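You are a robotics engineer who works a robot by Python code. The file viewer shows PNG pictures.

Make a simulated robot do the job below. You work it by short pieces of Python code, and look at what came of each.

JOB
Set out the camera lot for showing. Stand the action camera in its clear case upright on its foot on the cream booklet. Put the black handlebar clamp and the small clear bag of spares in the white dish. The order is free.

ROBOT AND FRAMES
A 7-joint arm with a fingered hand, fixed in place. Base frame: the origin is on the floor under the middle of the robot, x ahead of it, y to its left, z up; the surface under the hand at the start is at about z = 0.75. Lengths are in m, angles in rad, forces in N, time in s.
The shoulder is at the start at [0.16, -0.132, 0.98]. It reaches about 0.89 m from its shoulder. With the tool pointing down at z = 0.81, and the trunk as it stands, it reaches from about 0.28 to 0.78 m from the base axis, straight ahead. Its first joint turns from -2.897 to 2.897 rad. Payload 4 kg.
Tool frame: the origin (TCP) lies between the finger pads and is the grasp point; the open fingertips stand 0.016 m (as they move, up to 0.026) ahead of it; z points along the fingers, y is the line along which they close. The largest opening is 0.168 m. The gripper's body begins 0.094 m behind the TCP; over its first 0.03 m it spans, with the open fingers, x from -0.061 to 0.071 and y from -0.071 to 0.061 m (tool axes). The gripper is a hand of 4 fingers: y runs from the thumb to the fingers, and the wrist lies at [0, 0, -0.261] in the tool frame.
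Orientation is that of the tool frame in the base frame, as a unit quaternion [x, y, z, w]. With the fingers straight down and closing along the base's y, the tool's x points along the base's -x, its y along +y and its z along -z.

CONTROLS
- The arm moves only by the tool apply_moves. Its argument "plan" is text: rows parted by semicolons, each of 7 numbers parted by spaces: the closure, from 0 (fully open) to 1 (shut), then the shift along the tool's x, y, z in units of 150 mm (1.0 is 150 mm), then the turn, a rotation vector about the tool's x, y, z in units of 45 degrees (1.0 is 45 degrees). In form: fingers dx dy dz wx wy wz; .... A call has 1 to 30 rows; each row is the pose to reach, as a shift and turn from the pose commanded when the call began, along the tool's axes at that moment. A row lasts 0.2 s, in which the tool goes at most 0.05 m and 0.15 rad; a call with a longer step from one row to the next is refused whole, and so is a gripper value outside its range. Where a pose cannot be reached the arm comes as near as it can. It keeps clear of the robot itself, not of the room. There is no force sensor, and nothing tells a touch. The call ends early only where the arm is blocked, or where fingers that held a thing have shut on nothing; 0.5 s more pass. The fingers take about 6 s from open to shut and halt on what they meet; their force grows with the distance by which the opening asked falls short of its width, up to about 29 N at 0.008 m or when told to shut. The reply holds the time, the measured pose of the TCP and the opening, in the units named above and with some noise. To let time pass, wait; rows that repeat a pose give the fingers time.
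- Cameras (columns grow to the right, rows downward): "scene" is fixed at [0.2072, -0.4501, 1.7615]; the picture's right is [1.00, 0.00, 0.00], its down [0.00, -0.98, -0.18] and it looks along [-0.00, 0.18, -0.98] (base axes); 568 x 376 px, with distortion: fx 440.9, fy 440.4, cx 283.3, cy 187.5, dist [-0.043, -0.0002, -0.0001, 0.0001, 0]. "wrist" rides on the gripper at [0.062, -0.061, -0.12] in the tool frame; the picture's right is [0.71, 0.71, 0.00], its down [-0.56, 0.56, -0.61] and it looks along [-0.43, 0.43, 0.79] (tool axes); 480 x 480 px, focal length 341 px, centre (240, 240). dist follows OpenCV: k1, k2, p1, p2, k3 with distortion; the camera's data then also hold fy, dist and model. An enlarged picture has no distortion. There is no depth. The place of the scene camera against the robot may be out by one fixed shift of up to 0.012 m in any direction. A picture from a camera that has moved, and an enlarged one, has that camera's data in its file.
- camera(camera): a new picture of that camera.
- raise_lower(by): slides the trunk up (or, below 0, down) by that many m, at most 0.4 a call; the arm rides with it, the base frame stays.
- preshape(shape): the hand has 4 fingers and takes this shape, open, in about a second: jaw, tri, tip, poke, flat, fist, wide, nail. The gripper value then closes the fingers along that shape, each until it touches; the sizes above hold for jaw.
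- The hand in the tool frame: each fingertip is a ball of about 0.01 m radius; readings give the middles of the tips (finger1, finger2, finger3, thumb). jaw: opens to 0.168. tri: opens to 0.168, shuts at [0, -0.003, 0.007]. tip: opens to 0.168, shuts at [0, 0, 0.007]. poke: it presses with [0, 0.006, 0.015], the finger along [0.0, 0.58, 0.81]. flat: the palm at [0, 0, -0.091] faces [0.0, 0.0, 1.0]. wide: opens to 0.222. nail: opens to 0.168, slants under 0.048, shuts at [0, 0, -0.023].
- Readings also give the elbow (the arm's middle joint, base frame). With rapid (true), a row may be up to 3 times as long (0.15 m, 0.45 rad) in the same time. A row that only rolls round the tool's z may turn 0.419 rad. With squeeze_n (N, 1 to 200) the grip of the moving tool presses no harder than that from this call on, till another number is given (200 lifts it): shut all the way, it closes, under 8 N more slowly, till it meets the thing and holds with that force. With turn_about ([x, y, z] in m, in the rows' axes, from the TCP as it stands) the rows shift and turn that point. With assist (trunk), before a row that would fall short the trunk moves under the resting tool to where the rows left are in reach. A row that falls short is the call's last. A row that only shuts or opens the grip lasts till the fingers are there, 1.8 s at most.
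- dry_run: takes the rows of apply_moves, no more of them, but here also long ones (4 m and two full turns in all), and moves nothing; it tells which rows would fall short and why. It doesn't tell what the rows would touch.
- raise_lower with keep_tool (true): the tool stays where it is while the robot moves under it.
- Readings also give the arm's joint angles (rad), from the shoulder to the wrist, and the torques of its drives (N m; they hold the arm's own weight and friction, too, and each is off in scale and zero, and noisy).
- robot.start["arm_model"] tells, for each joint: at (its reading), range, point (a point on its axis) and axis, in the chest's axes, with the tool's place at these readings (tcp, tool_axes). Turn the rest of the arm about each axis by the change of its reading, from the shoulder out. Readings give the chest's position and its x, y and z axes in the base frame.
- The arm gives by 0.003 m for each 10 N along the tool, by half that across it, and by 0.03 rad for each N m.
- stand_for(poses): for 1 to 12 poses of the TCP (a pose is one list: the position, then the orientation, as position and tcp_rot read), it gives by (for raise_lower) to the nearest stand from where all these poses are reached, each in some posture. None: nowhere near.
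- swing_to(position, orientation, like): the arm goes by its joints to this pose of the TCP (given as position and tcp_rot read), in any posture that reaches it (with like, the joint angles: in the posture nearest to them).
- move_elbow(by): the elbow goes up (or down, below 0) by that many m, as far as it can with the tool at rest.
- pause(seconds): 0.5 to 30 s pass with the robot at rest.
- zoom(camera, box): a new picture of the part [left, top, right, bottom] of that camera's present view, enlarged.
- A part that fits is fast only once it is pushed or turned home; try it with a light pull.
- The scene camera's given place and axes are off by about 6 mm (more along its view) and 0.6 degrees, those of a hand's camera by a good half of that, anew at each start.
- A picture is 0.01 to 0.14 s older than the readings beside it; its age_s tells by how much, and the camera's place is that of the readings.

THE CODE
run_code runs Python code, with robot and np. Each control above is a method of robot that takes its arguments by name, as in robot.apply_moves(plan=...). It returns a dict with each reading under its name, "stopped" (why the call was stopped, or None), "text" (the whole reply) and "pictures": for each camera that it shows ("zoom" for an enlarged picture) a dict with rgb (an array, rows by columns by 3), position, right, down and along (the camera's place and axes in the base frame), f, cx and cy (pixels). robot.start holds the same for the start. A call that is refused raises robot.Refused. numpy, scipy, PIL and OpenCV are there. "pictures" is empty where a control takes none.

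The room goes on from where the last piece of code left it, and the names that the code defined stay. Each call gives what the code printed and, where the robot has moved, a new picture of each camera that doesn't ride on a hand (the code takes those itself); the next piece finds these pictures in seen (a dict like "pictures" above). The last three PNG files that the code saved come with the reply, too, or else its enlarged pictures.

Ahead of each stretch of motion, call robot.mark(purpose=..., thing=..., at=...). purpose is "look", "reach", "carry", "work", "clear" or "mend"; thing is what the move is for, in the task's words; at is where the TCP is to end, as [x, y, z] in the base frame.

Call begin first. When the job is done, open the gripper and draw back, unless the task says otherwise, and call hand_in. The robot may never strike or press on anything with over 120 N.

Request:
begin()

```text
The code runs in /workdir/runs/start0.
time_s: 0.0
position: [0.4363, -0.1958, 1.0993]
tcp_rot: [0.001, 1.0, 0.0, 0.0]
gripper_width: 0.1676
shape: jaw
fingertips: [[0.0914, -0.0001, 0.0067], [0.0008, 0.0926, 0.0071], [-0.0932, -0.0006, 0.0076], [-0.0003, -0.0933, 0.0078]]
joint angles: [0.922, -0.597, -0.138, 1.709, -0.379, 1.569, -1.517]
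joint torques: [0.3, 0.2, -6.11, -6.02, 0.0, 0.0, -0.01]
elbow: [0.1601, -0.1331, 1.3234]
trunk travel left (down, up): [-0.543, 0.047]
chest position: [-0.0004, 0.0003, 1.0597]
chest axes: [[1.0, 0.0, 0.0], [0.0, 1.0, 0.0], [0.0, 0.0, 1.0]]
at 0 s; pictures: scene
```

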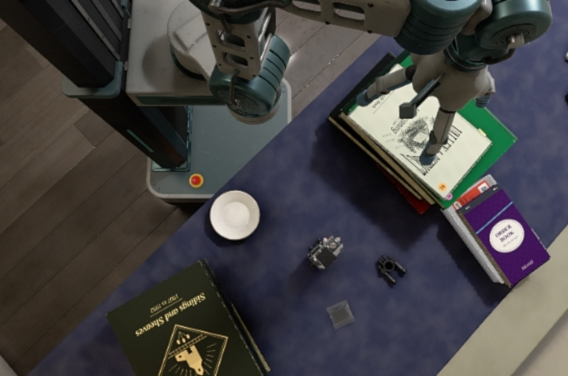

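```python
from PIL import Image
print(robot.start.keys())
print(robot.start['text'])
print(robot.start['arm_model'])
p=robot.start['pictures']['scene']
print({k:v for k,v in p.items() if k!='rgb'})
def save(pic,name,s=1):
    im=Image.fromarray(pic['rgb'] if isinstance(pic,dict) else pic)
    if s!=1: im=im.resize((int(im.width*s),int(im.height*s)),Image.LANCZOS)
    im.save(name)
save(p,'scene.png',2)
z1=robot.zoom(camera='scene',box=[290,220,420,340])
print(z1['text'])
print({k:v for k,v in z1['pictures']['zoom'].items() if k!='rgb'}, z1['pictures']['zoom']['rgb'].shape)
save(z1['pictures']['zoom'],'z1.png')
w=robot.camera(camera='wrist')
save(w['pictures']['wrist'],'w.png',2)
```

```text
dict_keys(['stopped', 'text', 'time_s', 'position', 'tcp_rot', 'gripper_width', 'shape', 'fingertips', 'joint angles', 'joint torques', 'elbow', 'trunk travel left (down, up)', 'chest position', 'chest axes', 'pictures', 'arm_model'])
time_s: 0.0
position: [0.4363, -0.1958, 1.0993]
tcp_rot: [0.001, 1.0, 0.0, 0.0]
gripper_width: 0.1676
shape: jaw
fingertips: [[0.0914, -0.0001, 0.0067], [0.0008, 0.0926, 0.0071], [-0.0932, -0.0006, 0.0076], [-0.0003, -0.0933, 0.0078]]
joint angles: [0.922, -0.597, -0.138, 1.709, -0.379, 1.569, -1.517]
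joint torques: [0.3, 0.2, -6.11, -6.02, 0.0, 0.0, -0.01]
elbow: [0.1601, -0.1331, 1.3234]
trunk travel left (down, up): [-0.543, 0.047]
chest position: [-0.0004, 0.0003, 1.0597]
chest axes: [[1.0, 0.0, 0.0], [0.0, 1.0, 0.0], [0.0, 0.0, 1.0]]
{'at': [0.92136, -0.59603, -0.13736, 1.70903, -0.37891, 1.56992, -1.51721], 'range': [[-2.86234, 2.86234], [-2.35619, 2.35619], [-1.46608, 2.05949], [0.03491, 2.56563], [-1.46608, 1.46608], [-2.00713, 2.00713], [-3.00197, 3.00197]], 'point': [[0.06, 0.0, -0.1597], [0.1604, -0.1322, -0.0797], [0.1604, -0.1322, 0.0001], [0.1601, -0.1321, 0.2648], [0.3606, -0.1997, 0.3006], [0.4354, -0.1956, 0.3005], [0.4354, -0.1956, 0.2305]], 'axis': [[0.0, 0.0, -1.0], [0.0, 0.0, -1.0], [0.3196, 0.9476, 0.0], [0.3196, 0.9476, 0.0], [-0.0008, 0.0002, -1.0], [-0.0536, 0.9986, 0.0003], [0.0001, 0.0003, -1.0]], 'slides': [False, False, False, False, False, False, False], 'tcp': [0.4354, -0.1956, 0.0397], 'tool_axes': [[-1.0, -0.0001, -0.0001], [-0.0001, 1.0, 0.0003], [0.0001, 0.0003, -1.0]]}
{'position': array([ 0.2072, -0.4501,  1.7615]), 'right': array([1.    , 0.0035, 0.    ]), 'down': array([ 0.0035, -0.9845, -0.1753]), 'along': array([-6.000e-04,  1.753e-01, -9.845e-01]), 'f': 440.9, 'cx': 283.3, 'cy': 187.5, 'fy': 440.4, 'dist': array([-0.043 , -0.0002, -0.0001,  0.0001,  0.    ]), 'model': 'radial', 'age_s': 0.029}
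3.10 times; it has an f, cx and cy of its own
{'position': array([ 0.2072, -0.4501,  1.7615]), 'right': array([1.    , 0.0035, 0.    ]), 'down': array([ 0.0035, -0.9845, -0.1753]), 'along': array([-6.000e-04,  1.753e-01, -9.845e-01]), 'f': 1364.8, 'cx': 59.9, 'cy': -100.7, 'age_s': 0.029} (377, 568, 3)
at 0 s; pictures: scene.png, z1.png, w.png
```

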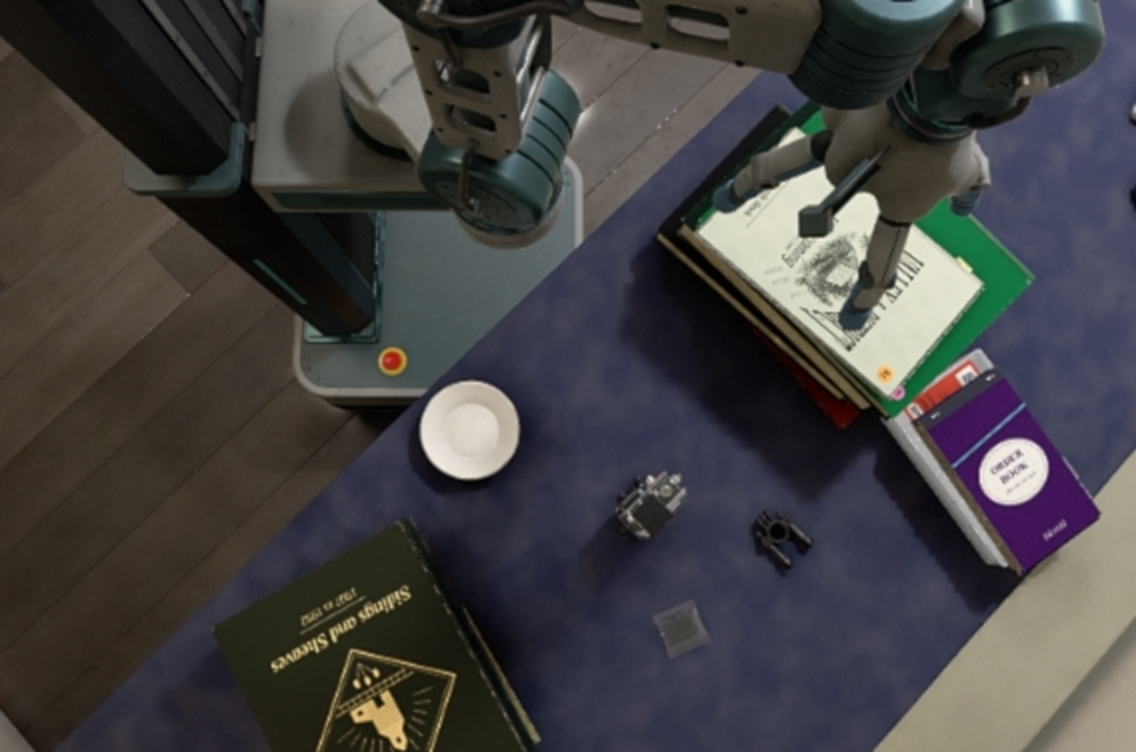

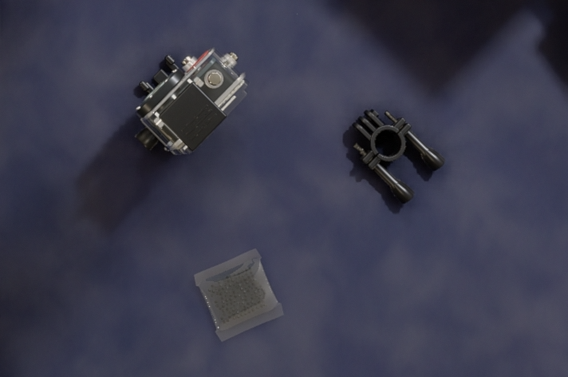

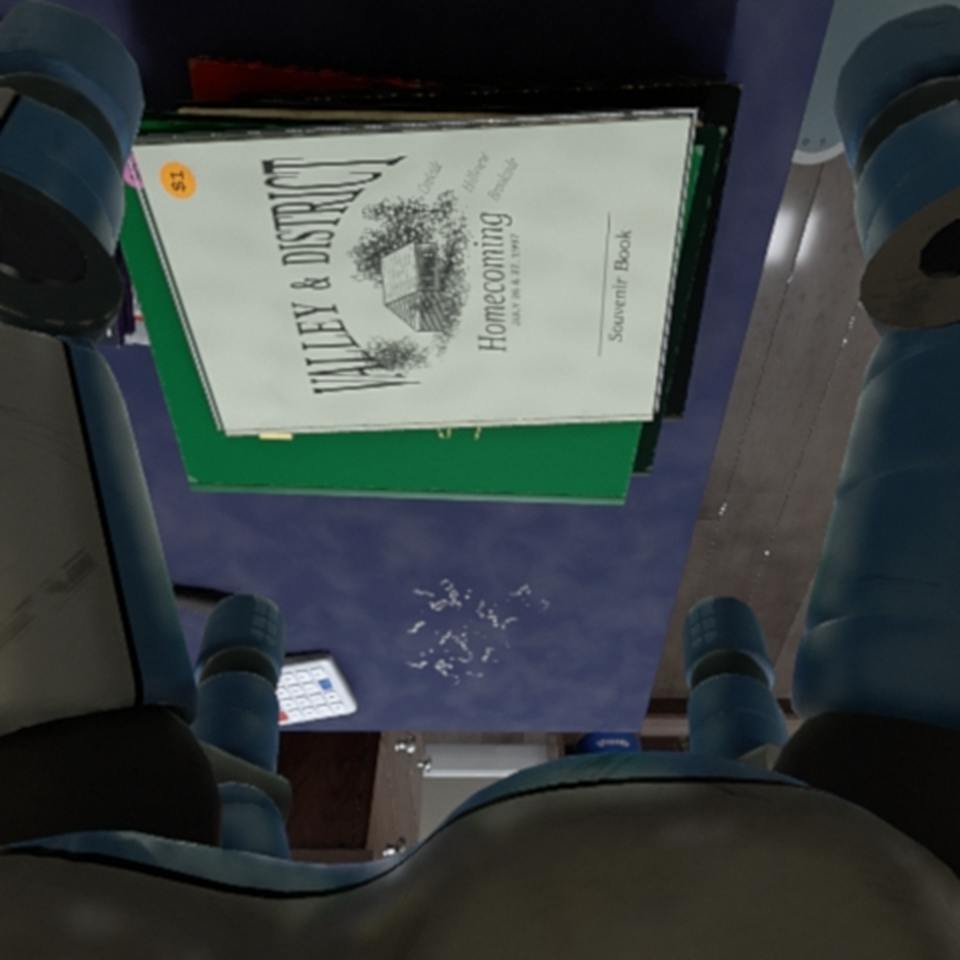

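```python
W0=w['pictures']['wrist']
S0=p
print({k:v for k,v in W0.items() if k!='rgb'})
def zoom(cam,box,name=None,s=2):
    r=robot.zoom(camera=cam,box=box); pic=r['pictures']['zoom']
    if name: save(pic,name,s)
    return pic
Zc=zoom('scene',[290,225,360,280],'zc.png')
Zk=zoom('scene',[360,245,420,295],'zk.png')
Zb=zoom('scene',[310,290,370,340],'zb.png')
for z in (Zc,Zk,Zb): print(z['f'],z['cx'],z['cy'],z['rgb'].shape)
```

```text
{'position': array([ 0.3737, -0.2576,  1.2188]), 'right': array([-7.079e-01,  7.063e-01, -2.000e-04]), 'down': array([0.5565, 0.5581, 0.6156]), 'along': array([ 0.4349,  0.4357, -0.7881]), 'f': 340.8, 'cx': 240.0, 'cy': 240.0, 'age_s': 0.016}
3002.6 -0.9 -256.0 (377, 568, 3)
3278.7 -513.4 -429.2 (377, 568, 3)
3262.6 -138.2 -761.2 (377, 568, 3)
at 0 s; pictures: zc.png, zk.png, zb.png
```

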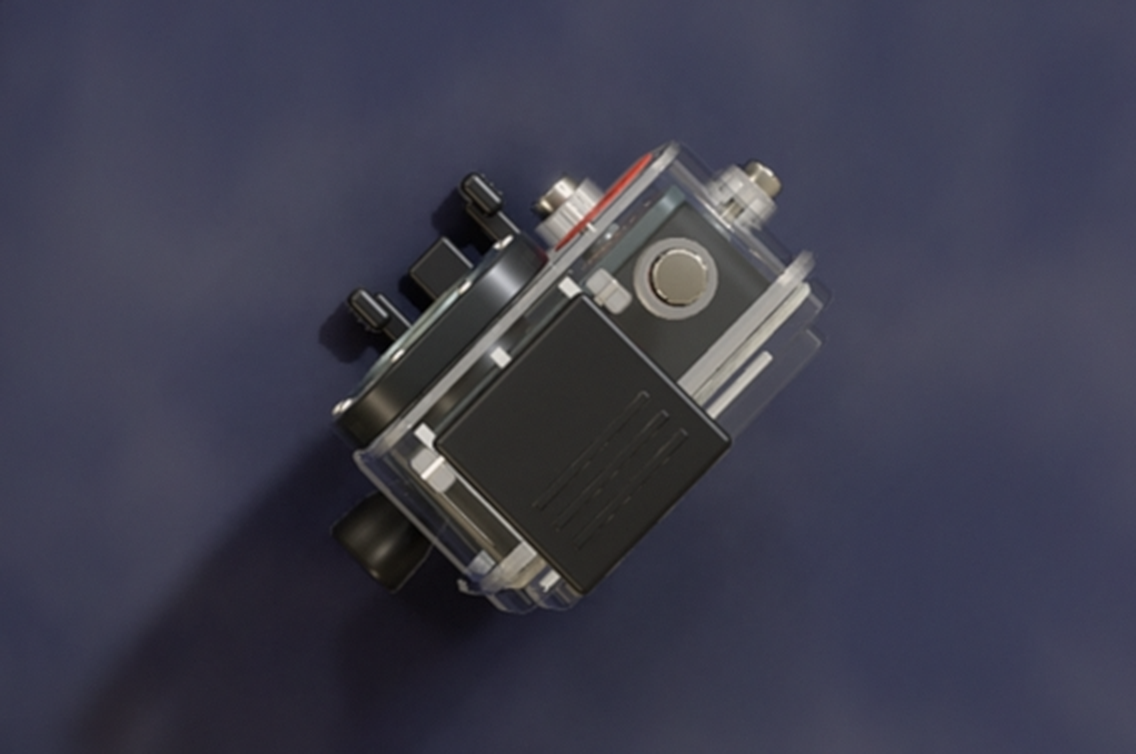

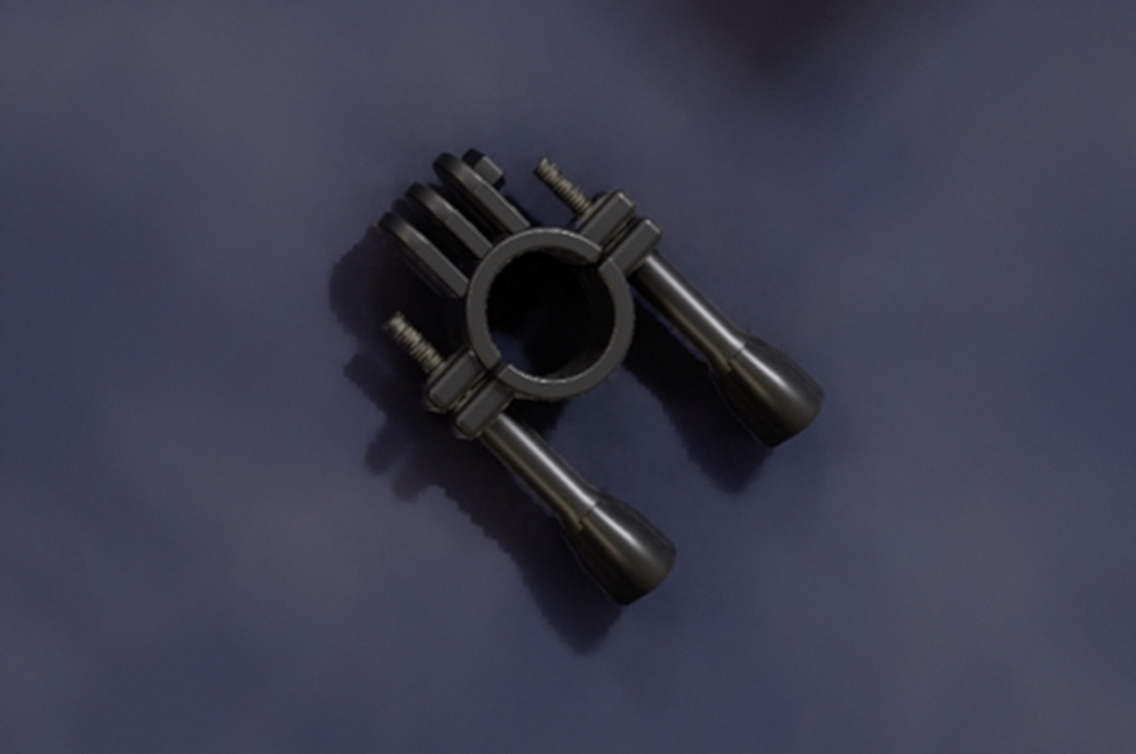

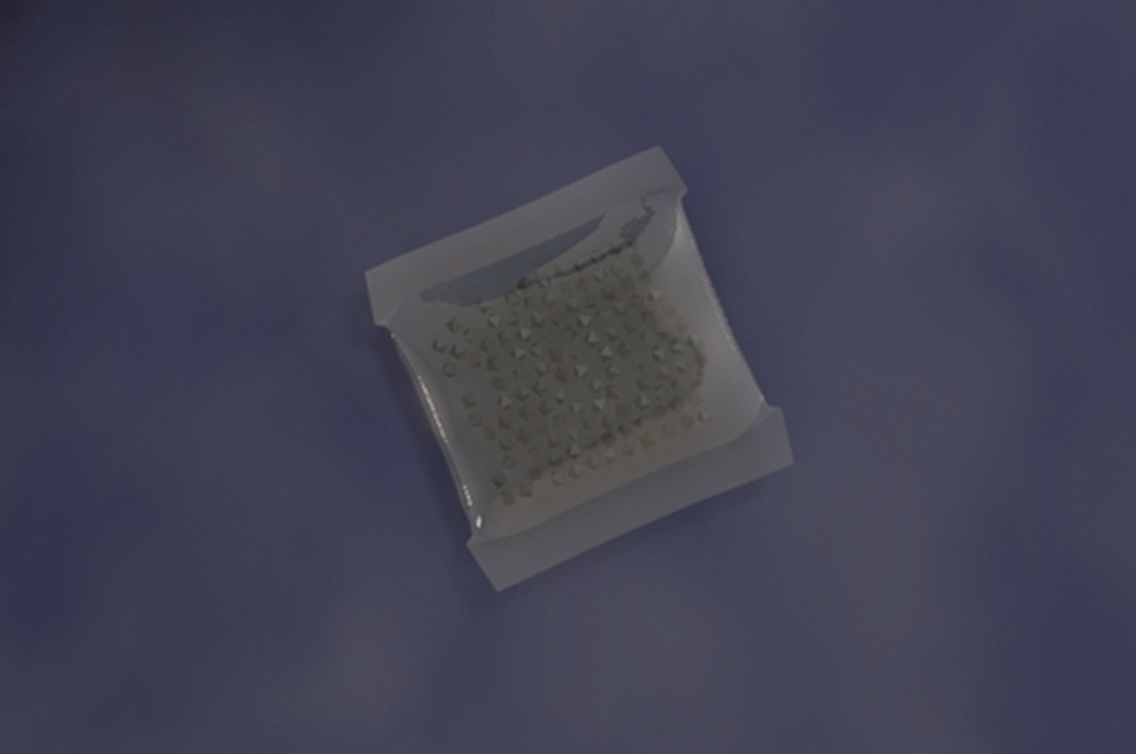

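```python
Zd=zoom('scene',[195,180,275,250],'zd.png')
Zo=zoom('scene',[320,40,540,220],'zo.png')
Zw=zoom('wrist',[40,20,400,280],'zw.png')
for z in (Zd,Zo,Zw): print(z['f'],z['cx'],z['cy'],z['rgb'].shape)
```

```text
2363.0 543.5 40.0 (377, 568, 3)
903.5 -22.1 308.6 (377, 568, 3)
454.4 266.7 320.0 (480, 480, 3)
at 0 s; pictures: zd.png, zo.png, zw.png
```

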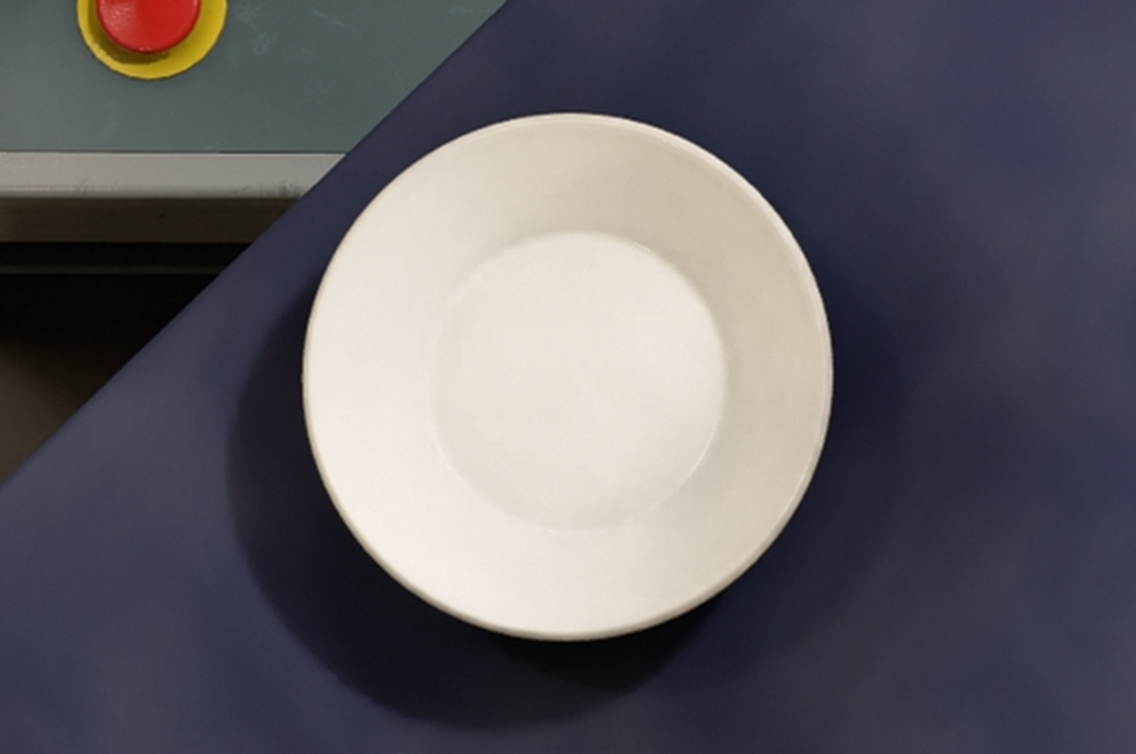

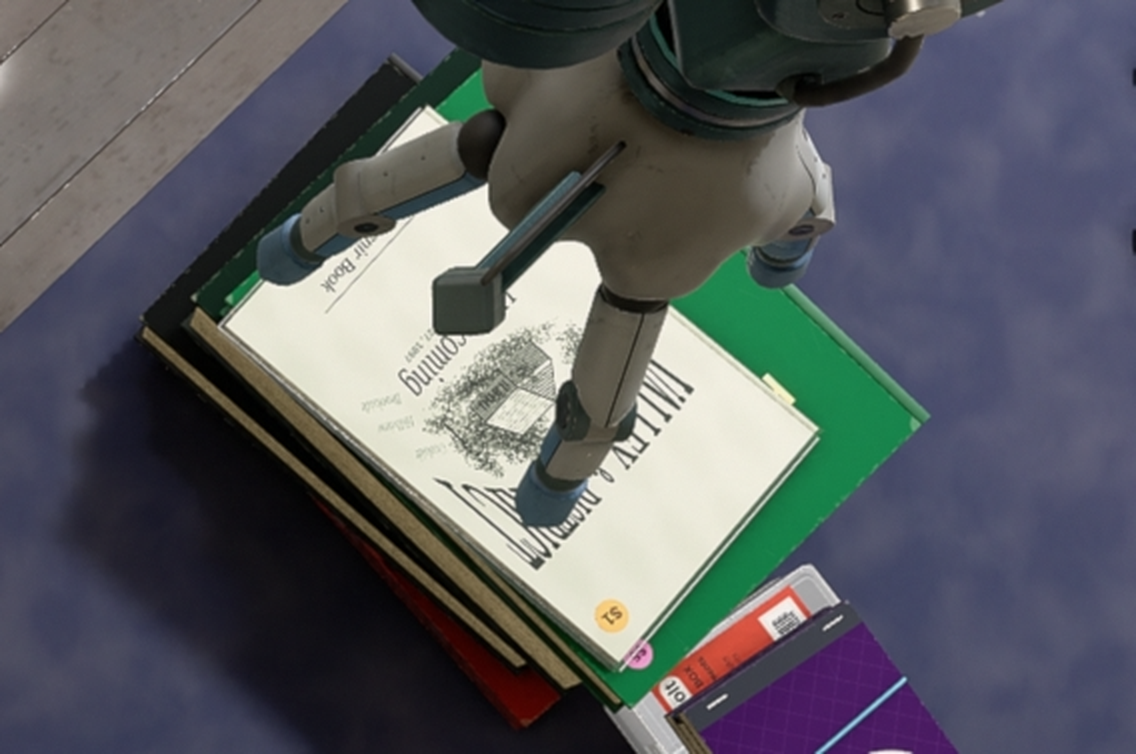

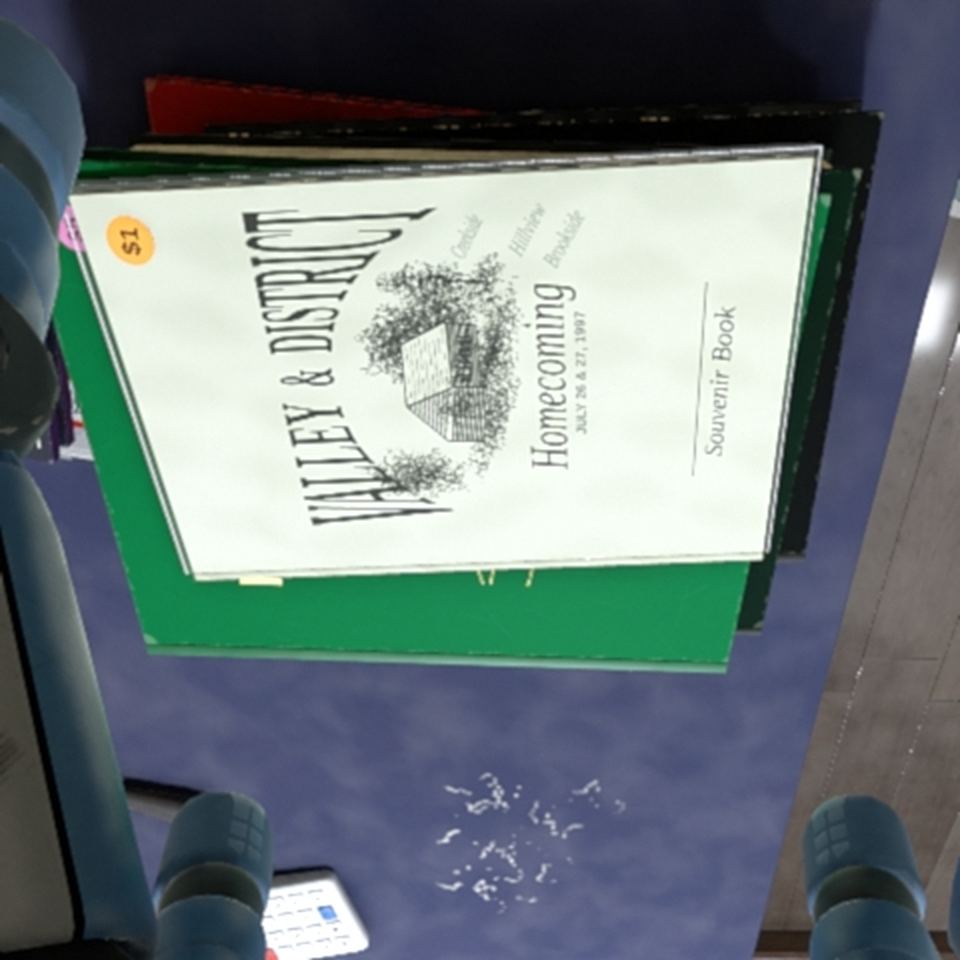

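```python
import cv2
from scipy.spatial.transform import Rotation as R
def ray(pic,u,v,s=1):
    # u,v in saved picture scaled by s
    u=(u+0.5)/s-0.5; v=(v+0.5)/s-0.5
    x=(u-pic['cx'])/pic['f']; y=(v-pic['cy'])/pic.get('fy',pic['f'])
    if 'dist' in pic and pic['dist'] is not None:
        k=pic['dist']; x0,y0=x,y
        for _ in range(10):
            r2=x*x+y*y; d=1+k[0]*r2+k[1]*r2*r2
            x=x0/d; y=y0/d
    d=x*np.array(pic['right'])+y*np.array(pic['down'])+np.array(pic['along'])
    return np.array(pic['position']),d/np.linalg.norm(d)
def onz(pic,u,v,z,s=2):
    o,d=ray(pic,u,v,s); return o+d*(z-o[2])/d[2]
def tri(*rays):
    A=np.zeros((3,3));b=np.zeros(3)
    for o,d in rays:
        M=np.eye(3)-np.outer(d,d);A+=M;b+=M@o
    x=np.linalg.solve(A,b)
    return x,[float(np.linalg.norm(np.cross(x-o,d))) for o,d in rays]
def proj(pic,P,s=2):
    q=np.array(P)-pic['position']; z=q@pic['along']
    u=q@pic['right']/z*pic['f']+pic['cx']; v=q@pic['down']/z*pic.get('fy',pic['f'])+pic['cy']
    return ((u+.5)*s-.5,(v+.5)*s-.5)
np.set_printoptions(precision=4,suppress=True)
for n,a,b in [('sticker',(611,616),(131,240)),('corner r',(817,433),(190,573)),('corner l',(222,324),(817,153)),('line end',(325,312),(707,283)),('corner t',(428,106),(765,552)),('T',(434,479),(436,208)),('green corner',(929,417),(147,654)),('red',(520,731),(146,78))]:
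    print(n,tri(ray(Zo,*a,2),ray(Zw,*b,2)))
print('dish',onz(Zd,567,376,0.78),onz(Zd,303,376,0.78),onz(Zd,832,376,0.78),onz(Zd,578,380,0.755),onz(Zd,725,380,0.755))
print('cam', [onz(Zc,*q,0.82) for q in [(672,143),(357,455),(520,612),(828,300)]])
print('clamp',[onz(Zk,*q,0.765) for q in [(550,312),(650,580),(797,420),(390,315),(540,160),(410,185)]])
print('bag',[onz(Zb,*q,0.753) for q in [(365,272),(659,146),(794,461),(499,591)]])
```

```text
sticker (array([ 0.5239, -0.2947,  0.9013]), [0.000637206314716858, 0.0006372063147167314])
corner r (array([ 0.6287, -0.2061,  0.9004]), [0.003426151101537969, 0.0034261511015380103])
corner l (array([ 0.3457, -0.1372,  0.8566]), [0.004771700998131743, 0.0047717009981317155])
line end (array([ 0.403 , -0.1245,  0.8412]), [0.004355658769829811, 0.0043556587698299265])
corner t (array([0.4707, 0.0125, 0.8107]), [0.0003992156282296531, 0.0003992156282295157])
T (array([ 0.4408, -0.2302,  0.9113]), [0.002933487084869984, 0.0029334870848698544])
green corner (array([ 0.6924, -0.1937,  0.8875]), [0.003093663817876143, 0.0030936638178764146])
red (array([ 0.5175, -0.3368,  0.7808]), [0.0031729590964230817, 0.003172959096422961])
dish [ 0.0982 -0.3383  0.78  ] [ 0.0432 -0.3385  0.78  ] [ 0.1535 -0.3381  0.78  ] [ 0.0978 -0.3363  0.755 ] [ 0.1293 -0.3362  0.755 ]
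cam [array([ 0.3122, -0.3859,  0.82  ]), array([ 0.2626, -0.4342,  0.82  ]), array([ 0.2876, -0.458 ,  0.82  ]), array([ 0.336 , -0.4102,  0.82  ])]
clamp [array([ 0.443 , -0.4496,  0.765 ]), array([ 0.4564, -0.4888,  0.765 ]), array([ 0.4793, -0.4653,  0.765 ]), array([ 0.4191, -0.4501,  0.765 ]), array([ 0.4424, -0.4271,  0.765 ]), array([ 0.4228, -0.4309,  0.765 ])]
bag [array([ 0.3035, -0.5429,  0.753 ]), array([ 0.3479, -0.5244,  0.753 ]), array([ 0.367 , -0.5699,  0.753 ]), array([ 0.3227, -0.5887,  0.753 ])]
at 0 s; pictures: none, as the robot has not moved
```

```python
from scipy.interpolate import CubicSpline, PchipInterpolator
R0=R.from_quat([0,1,0,0])
def ori(yaw): return R.from_euler('z',yaw,degrees=True)*R0
cmd={'p':np.array([0.4354,-0.1956,1.0994]),'yaw':0.0,'c':0.0}
def mkrows(poses):
    Rc=ori(cmd['yaw']); rows=[]
    for (p,yaw,c) in poses:
        d=Rc.inv().apply(np.array(p)-cmd['p'])/0.15
        wz=-(yaw-cmd['yaw'])/45.0
        rows.append("%.4f %.5f %.5f %.5f 0 0 %.5f"%(c,*d,wz))
    return '; '.join(rows)
def path(wps,yaw=None,c=None,step=0.035,n=None,ease=True):
    pts=np.array([cmd['p']]+[np.array(w,float) for w in wps])
    yaw=cmd['yaw'] if yaw is None else yaw; c=cmd['c'] if c is None else c
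    t=np.r_[0,np.cumsum(np.linalg.norm(np.diff(pts,axis=0),axis=1)+1e-9)]
    f=PchipInterpolator(t,pts,axis=0)
    tt=np.linspace(0,t[-1],400); P=f(tt); L=np.r_[0,np.cumsum(np.linalg.norm(np.diff(P,axis=0),axis=1)+1e-12)]
    k=1.3 if ease else 1
    if n is None: n=int(max(2,np.ceil(k*L[-1]/step),np.ceil(k*abs(yaw-cmd['yaw'])/8.0)))
    out=[]
    for i in range(1,n+1):
        u=i/n
        s=(0.5*u+0.5*(0.5-0.5*np.cos(np.pi*u))) if ease else u
        out.append((f(np.interp(s*L[-1],L,tt)),cmd['yaw']+s*(yaw-cmd['yaw']),cmd['c']+u*(c-cmd['c'])))
    return out
def go(poses,**kw):
    r=robot.apply_moves(plan=mkrows(poses),**kw)
    cmd['p']=np.array(poses[-1][0],float);cmd['yaw']=poses[-1][1];cmd['c']=poses[-1][2]
    print(r['text']); print('stopped',r['stopped'],'cmd',cmd)
    return r
def dry(poses):
    r=robot.dry_run(plan=mkrows(poses)); print(r['text']); return r
ps=path([[0.325,-0.355,1.0]],yaw=-45.8,c=0.0)
print(len(ps))
dry(ps+[([0.299,-0.422,0.82],-45.8,0),([0.299,-0.422,1.02],-45.8,0),([0.49,-0.18,1.02],-45.8,0),([0.49,-0.18,0.96],-45.8,0),([0.49,-0.18,1.05],-45.8,0),([0.335,-0.556,0.9],-67,0),([0.335,-0.556,0.765],-67,0),([0.335,-0.556,0.85],-67,0),([0.098,-0.338,0.85],-67,0),([0.098,-0.338,0.78],-67,0)])
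```

```text
9
every row is in reach
fingertips at the last pose, as now bent (base frame): [[0.062, -0.252, 0.773], [0.184, -0.302, 0.773], [0.134, -0.424, 0.772], [0.012, -0.374, 0.772]]
at 0 s; pictures: scene
```

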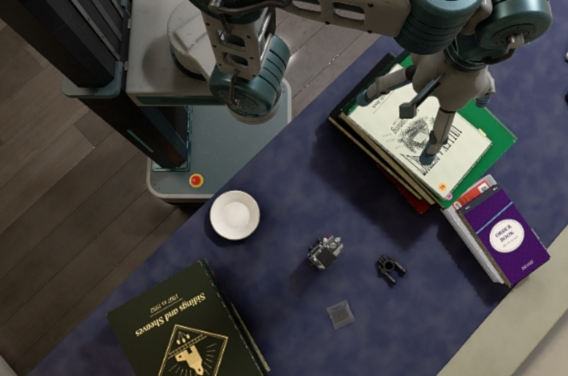

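```python
robot.mark(purpose='reach',thing='action camera',at=[0.299,-0.422,0.82])
r=go(ps)
W1=robot.camera(camera='wrist')['pictures']['wrist']; save(W1,'w1.png',2)
u,v=proj(W1,[0.299,-0.422,0.795],1); print(u,v)
W1c=zoom('wrist',[int(u-65),max(0,int(v-65)),int(u+65),max(0,int(v-65))+130],'w1c.png')
W1b=zoom('wrist',[240,160,440,360],'w1b.png')
```

```text
time_s: 2.3
position: [0.3262, -0.3556, 0.9993]
tcp_rot: [0.39, 0.921, 0.005, 0.0]
gripper_width: 0.1676
shape: jaw
fingertips: [[0.0914, -0.0001, 0.0067], [0.0008, 0.0926, 0.0071], [-0.0932, -0.0006, 0.0076], [-0.0003, -0.0933, 0.0078]]
joint angles: [1.213, -0.435, -0.112, 2.033, -0.019, 1.22, -1.529]
joint torques: [0.47, -0.25, -6.93, -5.81, 0.08, -0.08, -0.03]
elbow: [0.1222, -0.1612, 1.326]
joints allow a turn about the tool's z of: [4.887, -1.571]
trunk travel left (down, up): [-0.543, 0.047]
chest position: [-0.0003, 0.0002, 1.0597]
chest axes: [[1.0, 0.0, -0.0001], [0.0, 1.0, 0.0001], [0.0001, -0.0001, 1.0]]
stopped None cmd {'p': array([ 0.325, -0.355,  1.   ]), 'yaw': np.float64(-45.8), 'c': 0.0}
160.89917961468825 63.990236266670735
at 2 s; pictures: scene, w1.png, w1c.png, w1b.png
```

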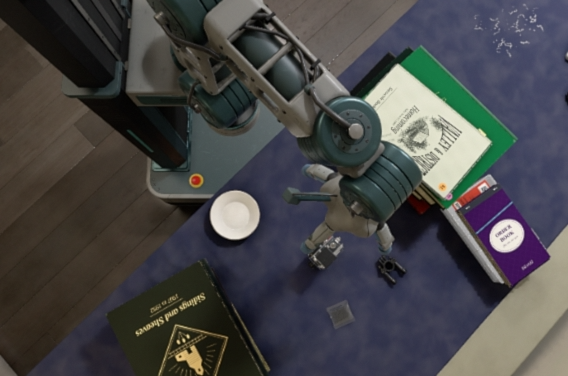

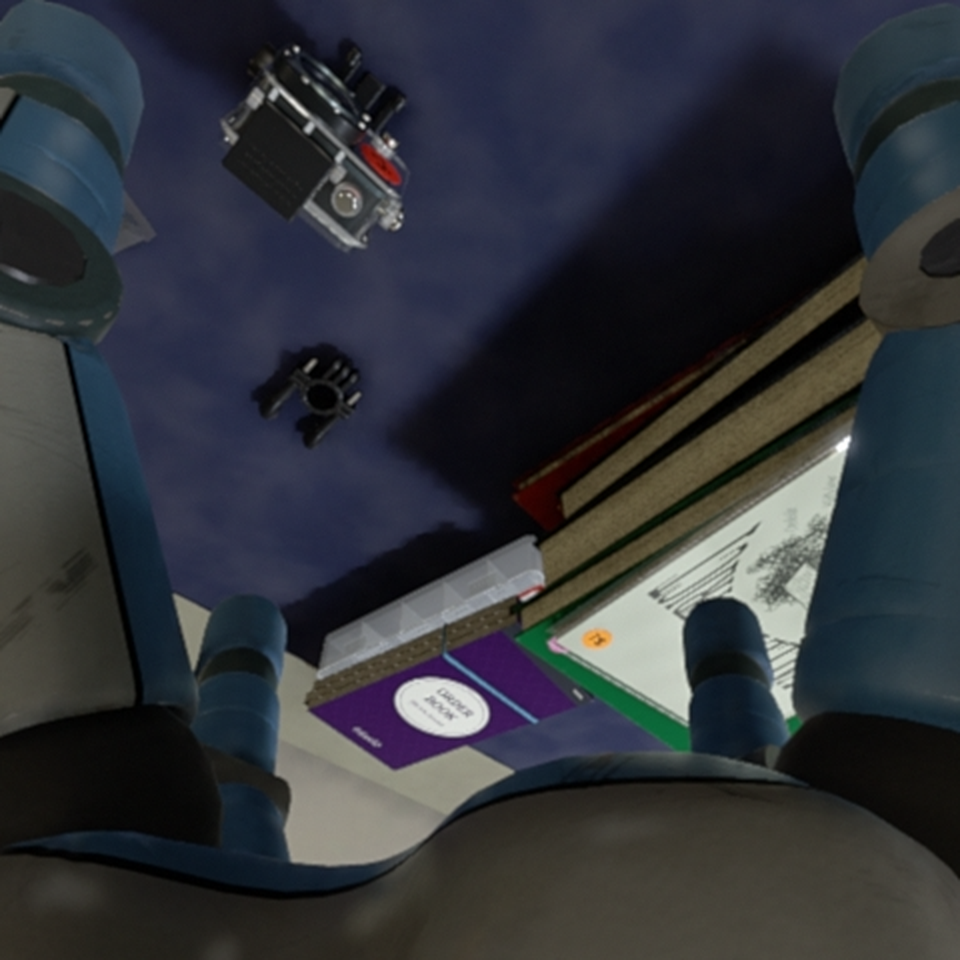

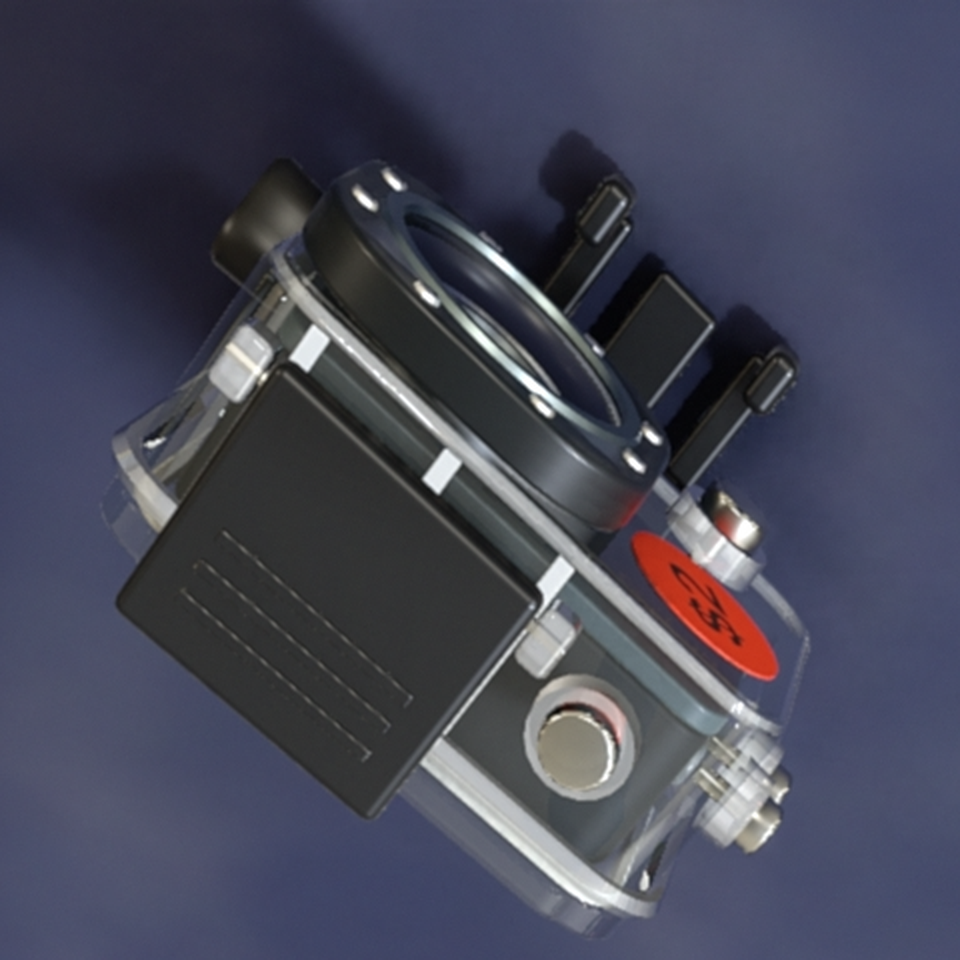

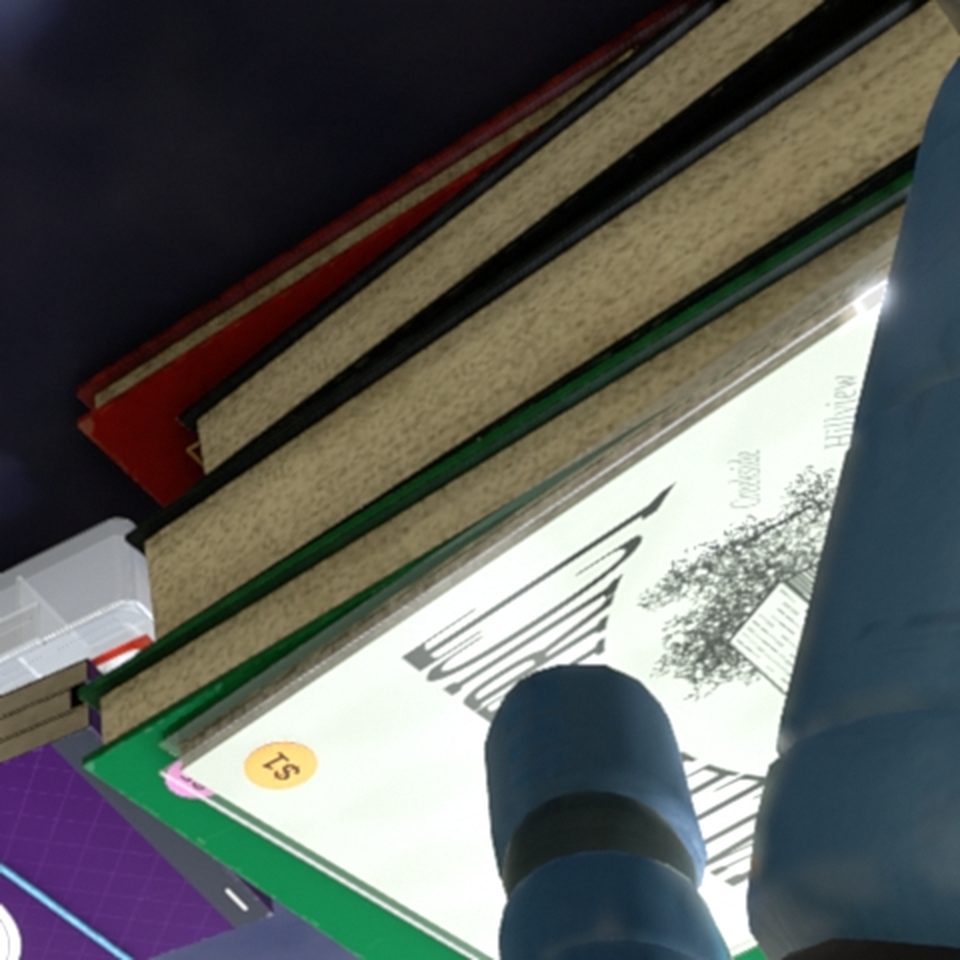

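```python
for n,a,b,c in [('sticker',(611,616),(131,240),(281,765)),('T',(434,479),(436,208),(675,482)),('T top',(534,570),(243,212),(402,658)),('red',(520,731),(146,78),(78,424)),('roof',(521,436),(402,343),(731,638))]:
    print(n,'ww',tri(ray(Zw,*b,2),ray(W1b,*c,2)),'sw',tri(ray(Zo,*a,2),ray(W1b,*c,2)))
for n,a,b in [('topbtn',(679,277),(577,749)),('latch FL',(436,443),(283,366)),('latch FR',(583,296),(541,598)),('latch BR',(733,440),(370,819)),('latch BL',(583,594),(117,603)),('sidebtn',(768,175),(765,832)),('frontbtn',(553,192),(738,512)),('foot mid L',(411,270),(667,273)),('foot mid R',(442,238),(713,323)),('prongL',(368,311),(603,211)),('prongR',(483,194),(772,382))]:
    print(n,tri(ray(Zc,*a,2),ray(W1c,*b,2)))
W1k=zoom('wrist',[115,155,200,240],'w1k.png')
Zo2=zoom('scene',[320,40,540,220],'zo2.png')
```

```text
sticker ww (array([ 0.5321, -0.2959,  0.8848]), [0.000689119382201161, 0.0006891193822011685]) sw (array([ 0.5284, -0.2942,  0.8874]), [0.0017277225701011936, 0.0017277225701011478])
T ww (array([ 0.4494, -0.2278,  0.8844]), [0.0008599967875461318, 0.0008599967875462723]) sw (array([ 0.4455, -0.226 ,  0.8873]), [0.0027685685230900248, 0.0027685685230900746])
T top ww (array([ 0.4968, -0.2737,  0.8853]), [0.000565446085896532, 0.0005654460858964389]) sw (array([ 0.4912, -0.2724,  0.89  ]), [0.002351447260301425, 0.002351447260301499])
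red ww (array([ 0.5219, -0.3369,  0.7764]), [0.0007061059473659008, 0.0007061059473659518]) sw (array([ 0.5121, -0.3374,  0.7876]), [0.0005319748085597906, 0.0005319748085599001])
roof ww (array([ 0.4932, -0.2059,  0.8846]), [0.0010183287570522147, 0.0010183287570522676]) sw (array([ 0.4904, -0.2033,  0.8858]), [0.002738297128010558, 0.002738297128010531])
topbtn (array([ 0.3116, -0.4066,  0.852 ]), [0.002761041665094008, 0.002761041665093946])
latch FL (array([ 0.277 , -0.4318,  0.8409]), [0.003725933157064056, 0.003725933157064104])
latch FR (array([ 0.2982, -0.4093,  0.8456]), [0.0030996322124076316, 0.003099632212407431])
latch BR (array([ 0.3202, -0.4307,  0.8452]), [0.0027847859875714267, 0.00278478598757142])
latch BL (array([ 0.2987, -0.4539,  0.8398]), [0.003501297946272137, 0.003501297946272146])
sidebtn (array([ 0.3268, -0.3902,  0.8336]), [0.002101122368209756, 0.0021011223682097344])
frontbtn (array([ 0.2962, -0.3919,  0.8185]), [0.0030325215274397493, 0.003032521527439749])
foot mid L (array([ 0.2779, -0.4025,  0.7757]), [0.0038610503339364054, 0.003861050333936346])
foot mid R (array([ 0.2826, -0.3973,  0.7802]), [0.0038639584220323286, 0.0038639584220323863])
prongL (array([ 0.2714, -0.4093,  0.7741]), [0.004175285113405269, 0.004175285113405263])
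prongR (array([ 0.2884, -0.3904,  0.7862]), [0.003478841644411399, 0.003478841644411379])
at 2 s; pictures: w1k.png, zo2.png
```

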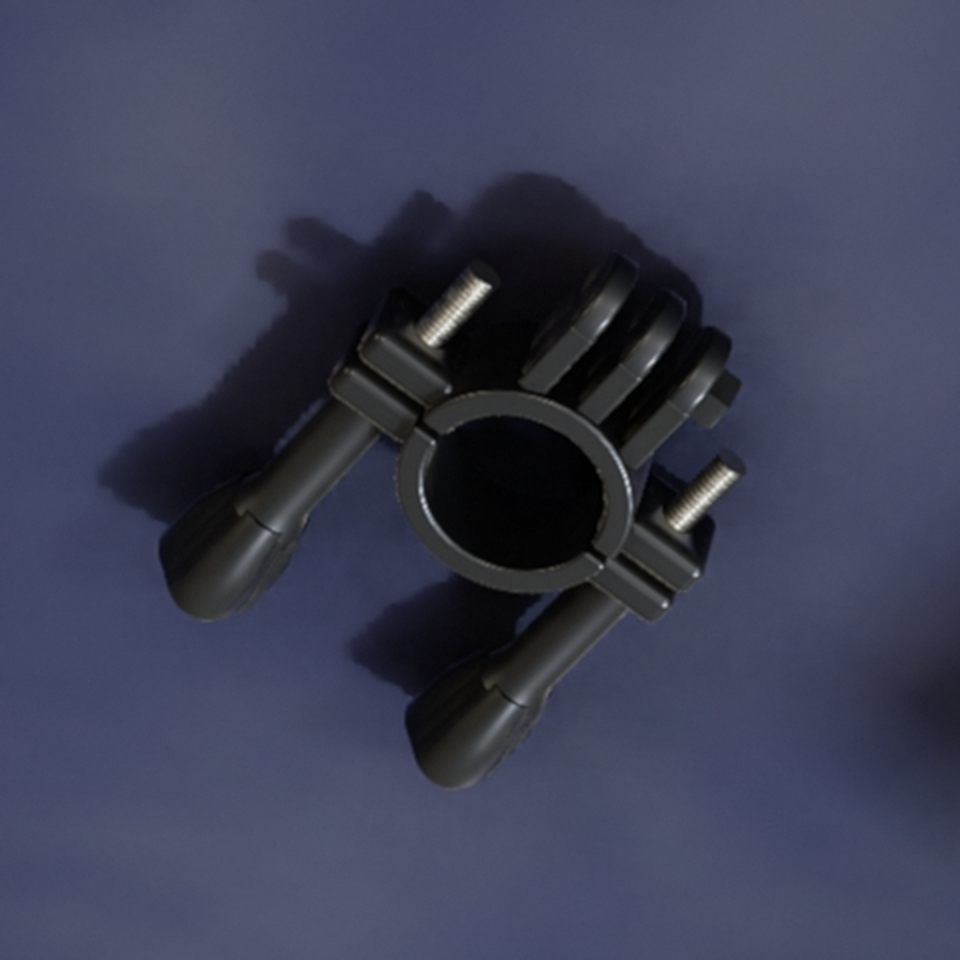

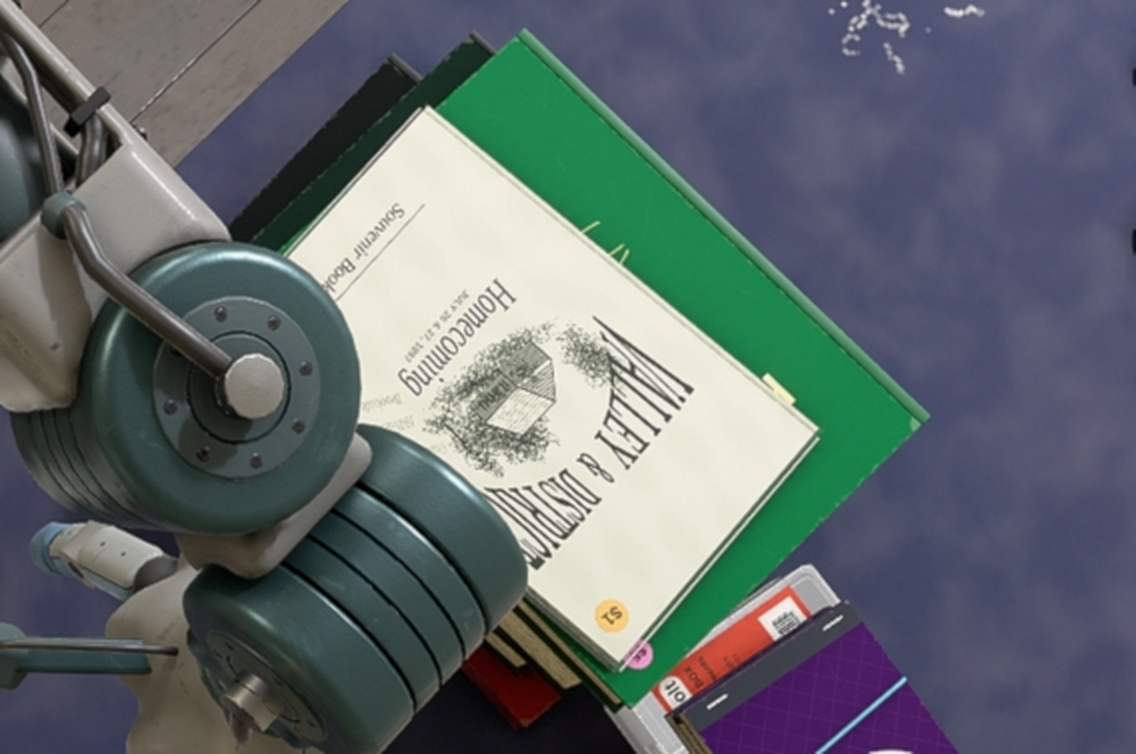

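```python
ps=path([[0.301,-0.414,0.945],[0.298,-0.423,0.895]],yaw=-135.8,c=0.48)
print(len(ps))
d=dry(ps+[([0.298,-0.423,0.81],-135.8,0.48),([0.299,-0.422,1.0],-135.8,0.48),([0.49,-0.18,1.0],-135.8,0.48),([0.49,-0.18,0.95],-135.8,0.48)])
if 'every row is in reach' in d['text']:
    robot.mark(purpose='reach',thing='action camera',at=[0.298,-0.423,0.82])
    print(robot.preshape(shape='tip')['text'])
    r=go(ps)
    W2=robot.camera(camera='wrist')['pictures']['wrist']; save(W2,'w2.png',2)
    def zat(W,P,h,name):
        u,v=proj(W,P,1); l=int(np.clip(u-h,0,480-2*h)); t=int(np.clip(v-h,0,480-2*h))
        return zoom('wrist',[l,t,l+2*h,t+2*h],name)
    W2c=zat(W2,[0.297,-0.42,0.80],95,'w2c.png')
    W2b=zat(W2,[0.335,-0.556,0.755],45,'w2b.png')
```

```text
15
every row is in reach
fingertips at the last pose, as now bent (base frame): [[0.557, -0.115, 0.943], [0.555, -0.247, 0.943], [0.423, -0.245, 0.943], [0.425, -0.113, 0.943]]
time_s: 3.2
position: [0.3263, -0.3553, 0.9996]
tcp_rot: [0.39, 0.921, 0.002, 0.002]
gripper_width: 0.1676
shape: tip
fingertips: [[0.1203, 0.0005, -0.0094], [0.0008, 0.0926, 0.0071], [-0.1203, 0.0007, -0.0089], [-0.0003, -0.0933, 0.0078]]
joint angles: [1.213, -0.436, -0.113, 2.035, -0.016, 1.222, -1.532]
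joint torques: [0.36, 0.23, -6.49, -6.08, 0.01, 0.0, 0.0]
elbow: [0.1222, -0.1612, 1.326]
trunk travel left (down, up): [-0.543, 0.047]
chest position: [-0.0004, 0.0002, 1.0597]
chest axes: [[1.0, 0.0, 0.0], [0.0, 1.0, 0.0001], [0.0, -0.0001, 1.0]]
time_s: 6.8
position: [0.2971, -0.4231, 0.8947]
tcp_rot: [0.926, 0.377, 0.0, -0.002]
gripper_width: 0.0868
shape: tip
fingertips: [[0.1238, -0.0001, -0.0132], [-0.0001, 0.053, 0.0069], [-0.1237, -0.0003, -0.0136], [-0.0003, -0.0522, 0.0062]]
joint angles: [1.079, -0.028, 0.162, 2.108, -0.002, 0.874, -0.25]
joint torques: [0.52, -0.01, -8.95, -5.12, 0.06, 0.03, -0.04]
elbow: [0.1767, -0.2173, 1.3155]
joints allow a turn about the tool's z of: [3.491, -2.967]
trunk travel left (down, up): [-0.543, 0.047]
chest position: [-0.0004, 0.0002, 1.0597]
chest axes: [[1.0, 0.0, 0.0], [0.0, 1.0, 0.0001], [0.0, -0.0001, 1.0]]
stopped None cmd {'p': array([ 0.298, -0.423,  0.895]), 'yaw': np.float64(-135.8), 'c': 0.48}
at 7 s; pictures: scene, w2.png, w2c.png, w2b.png
```

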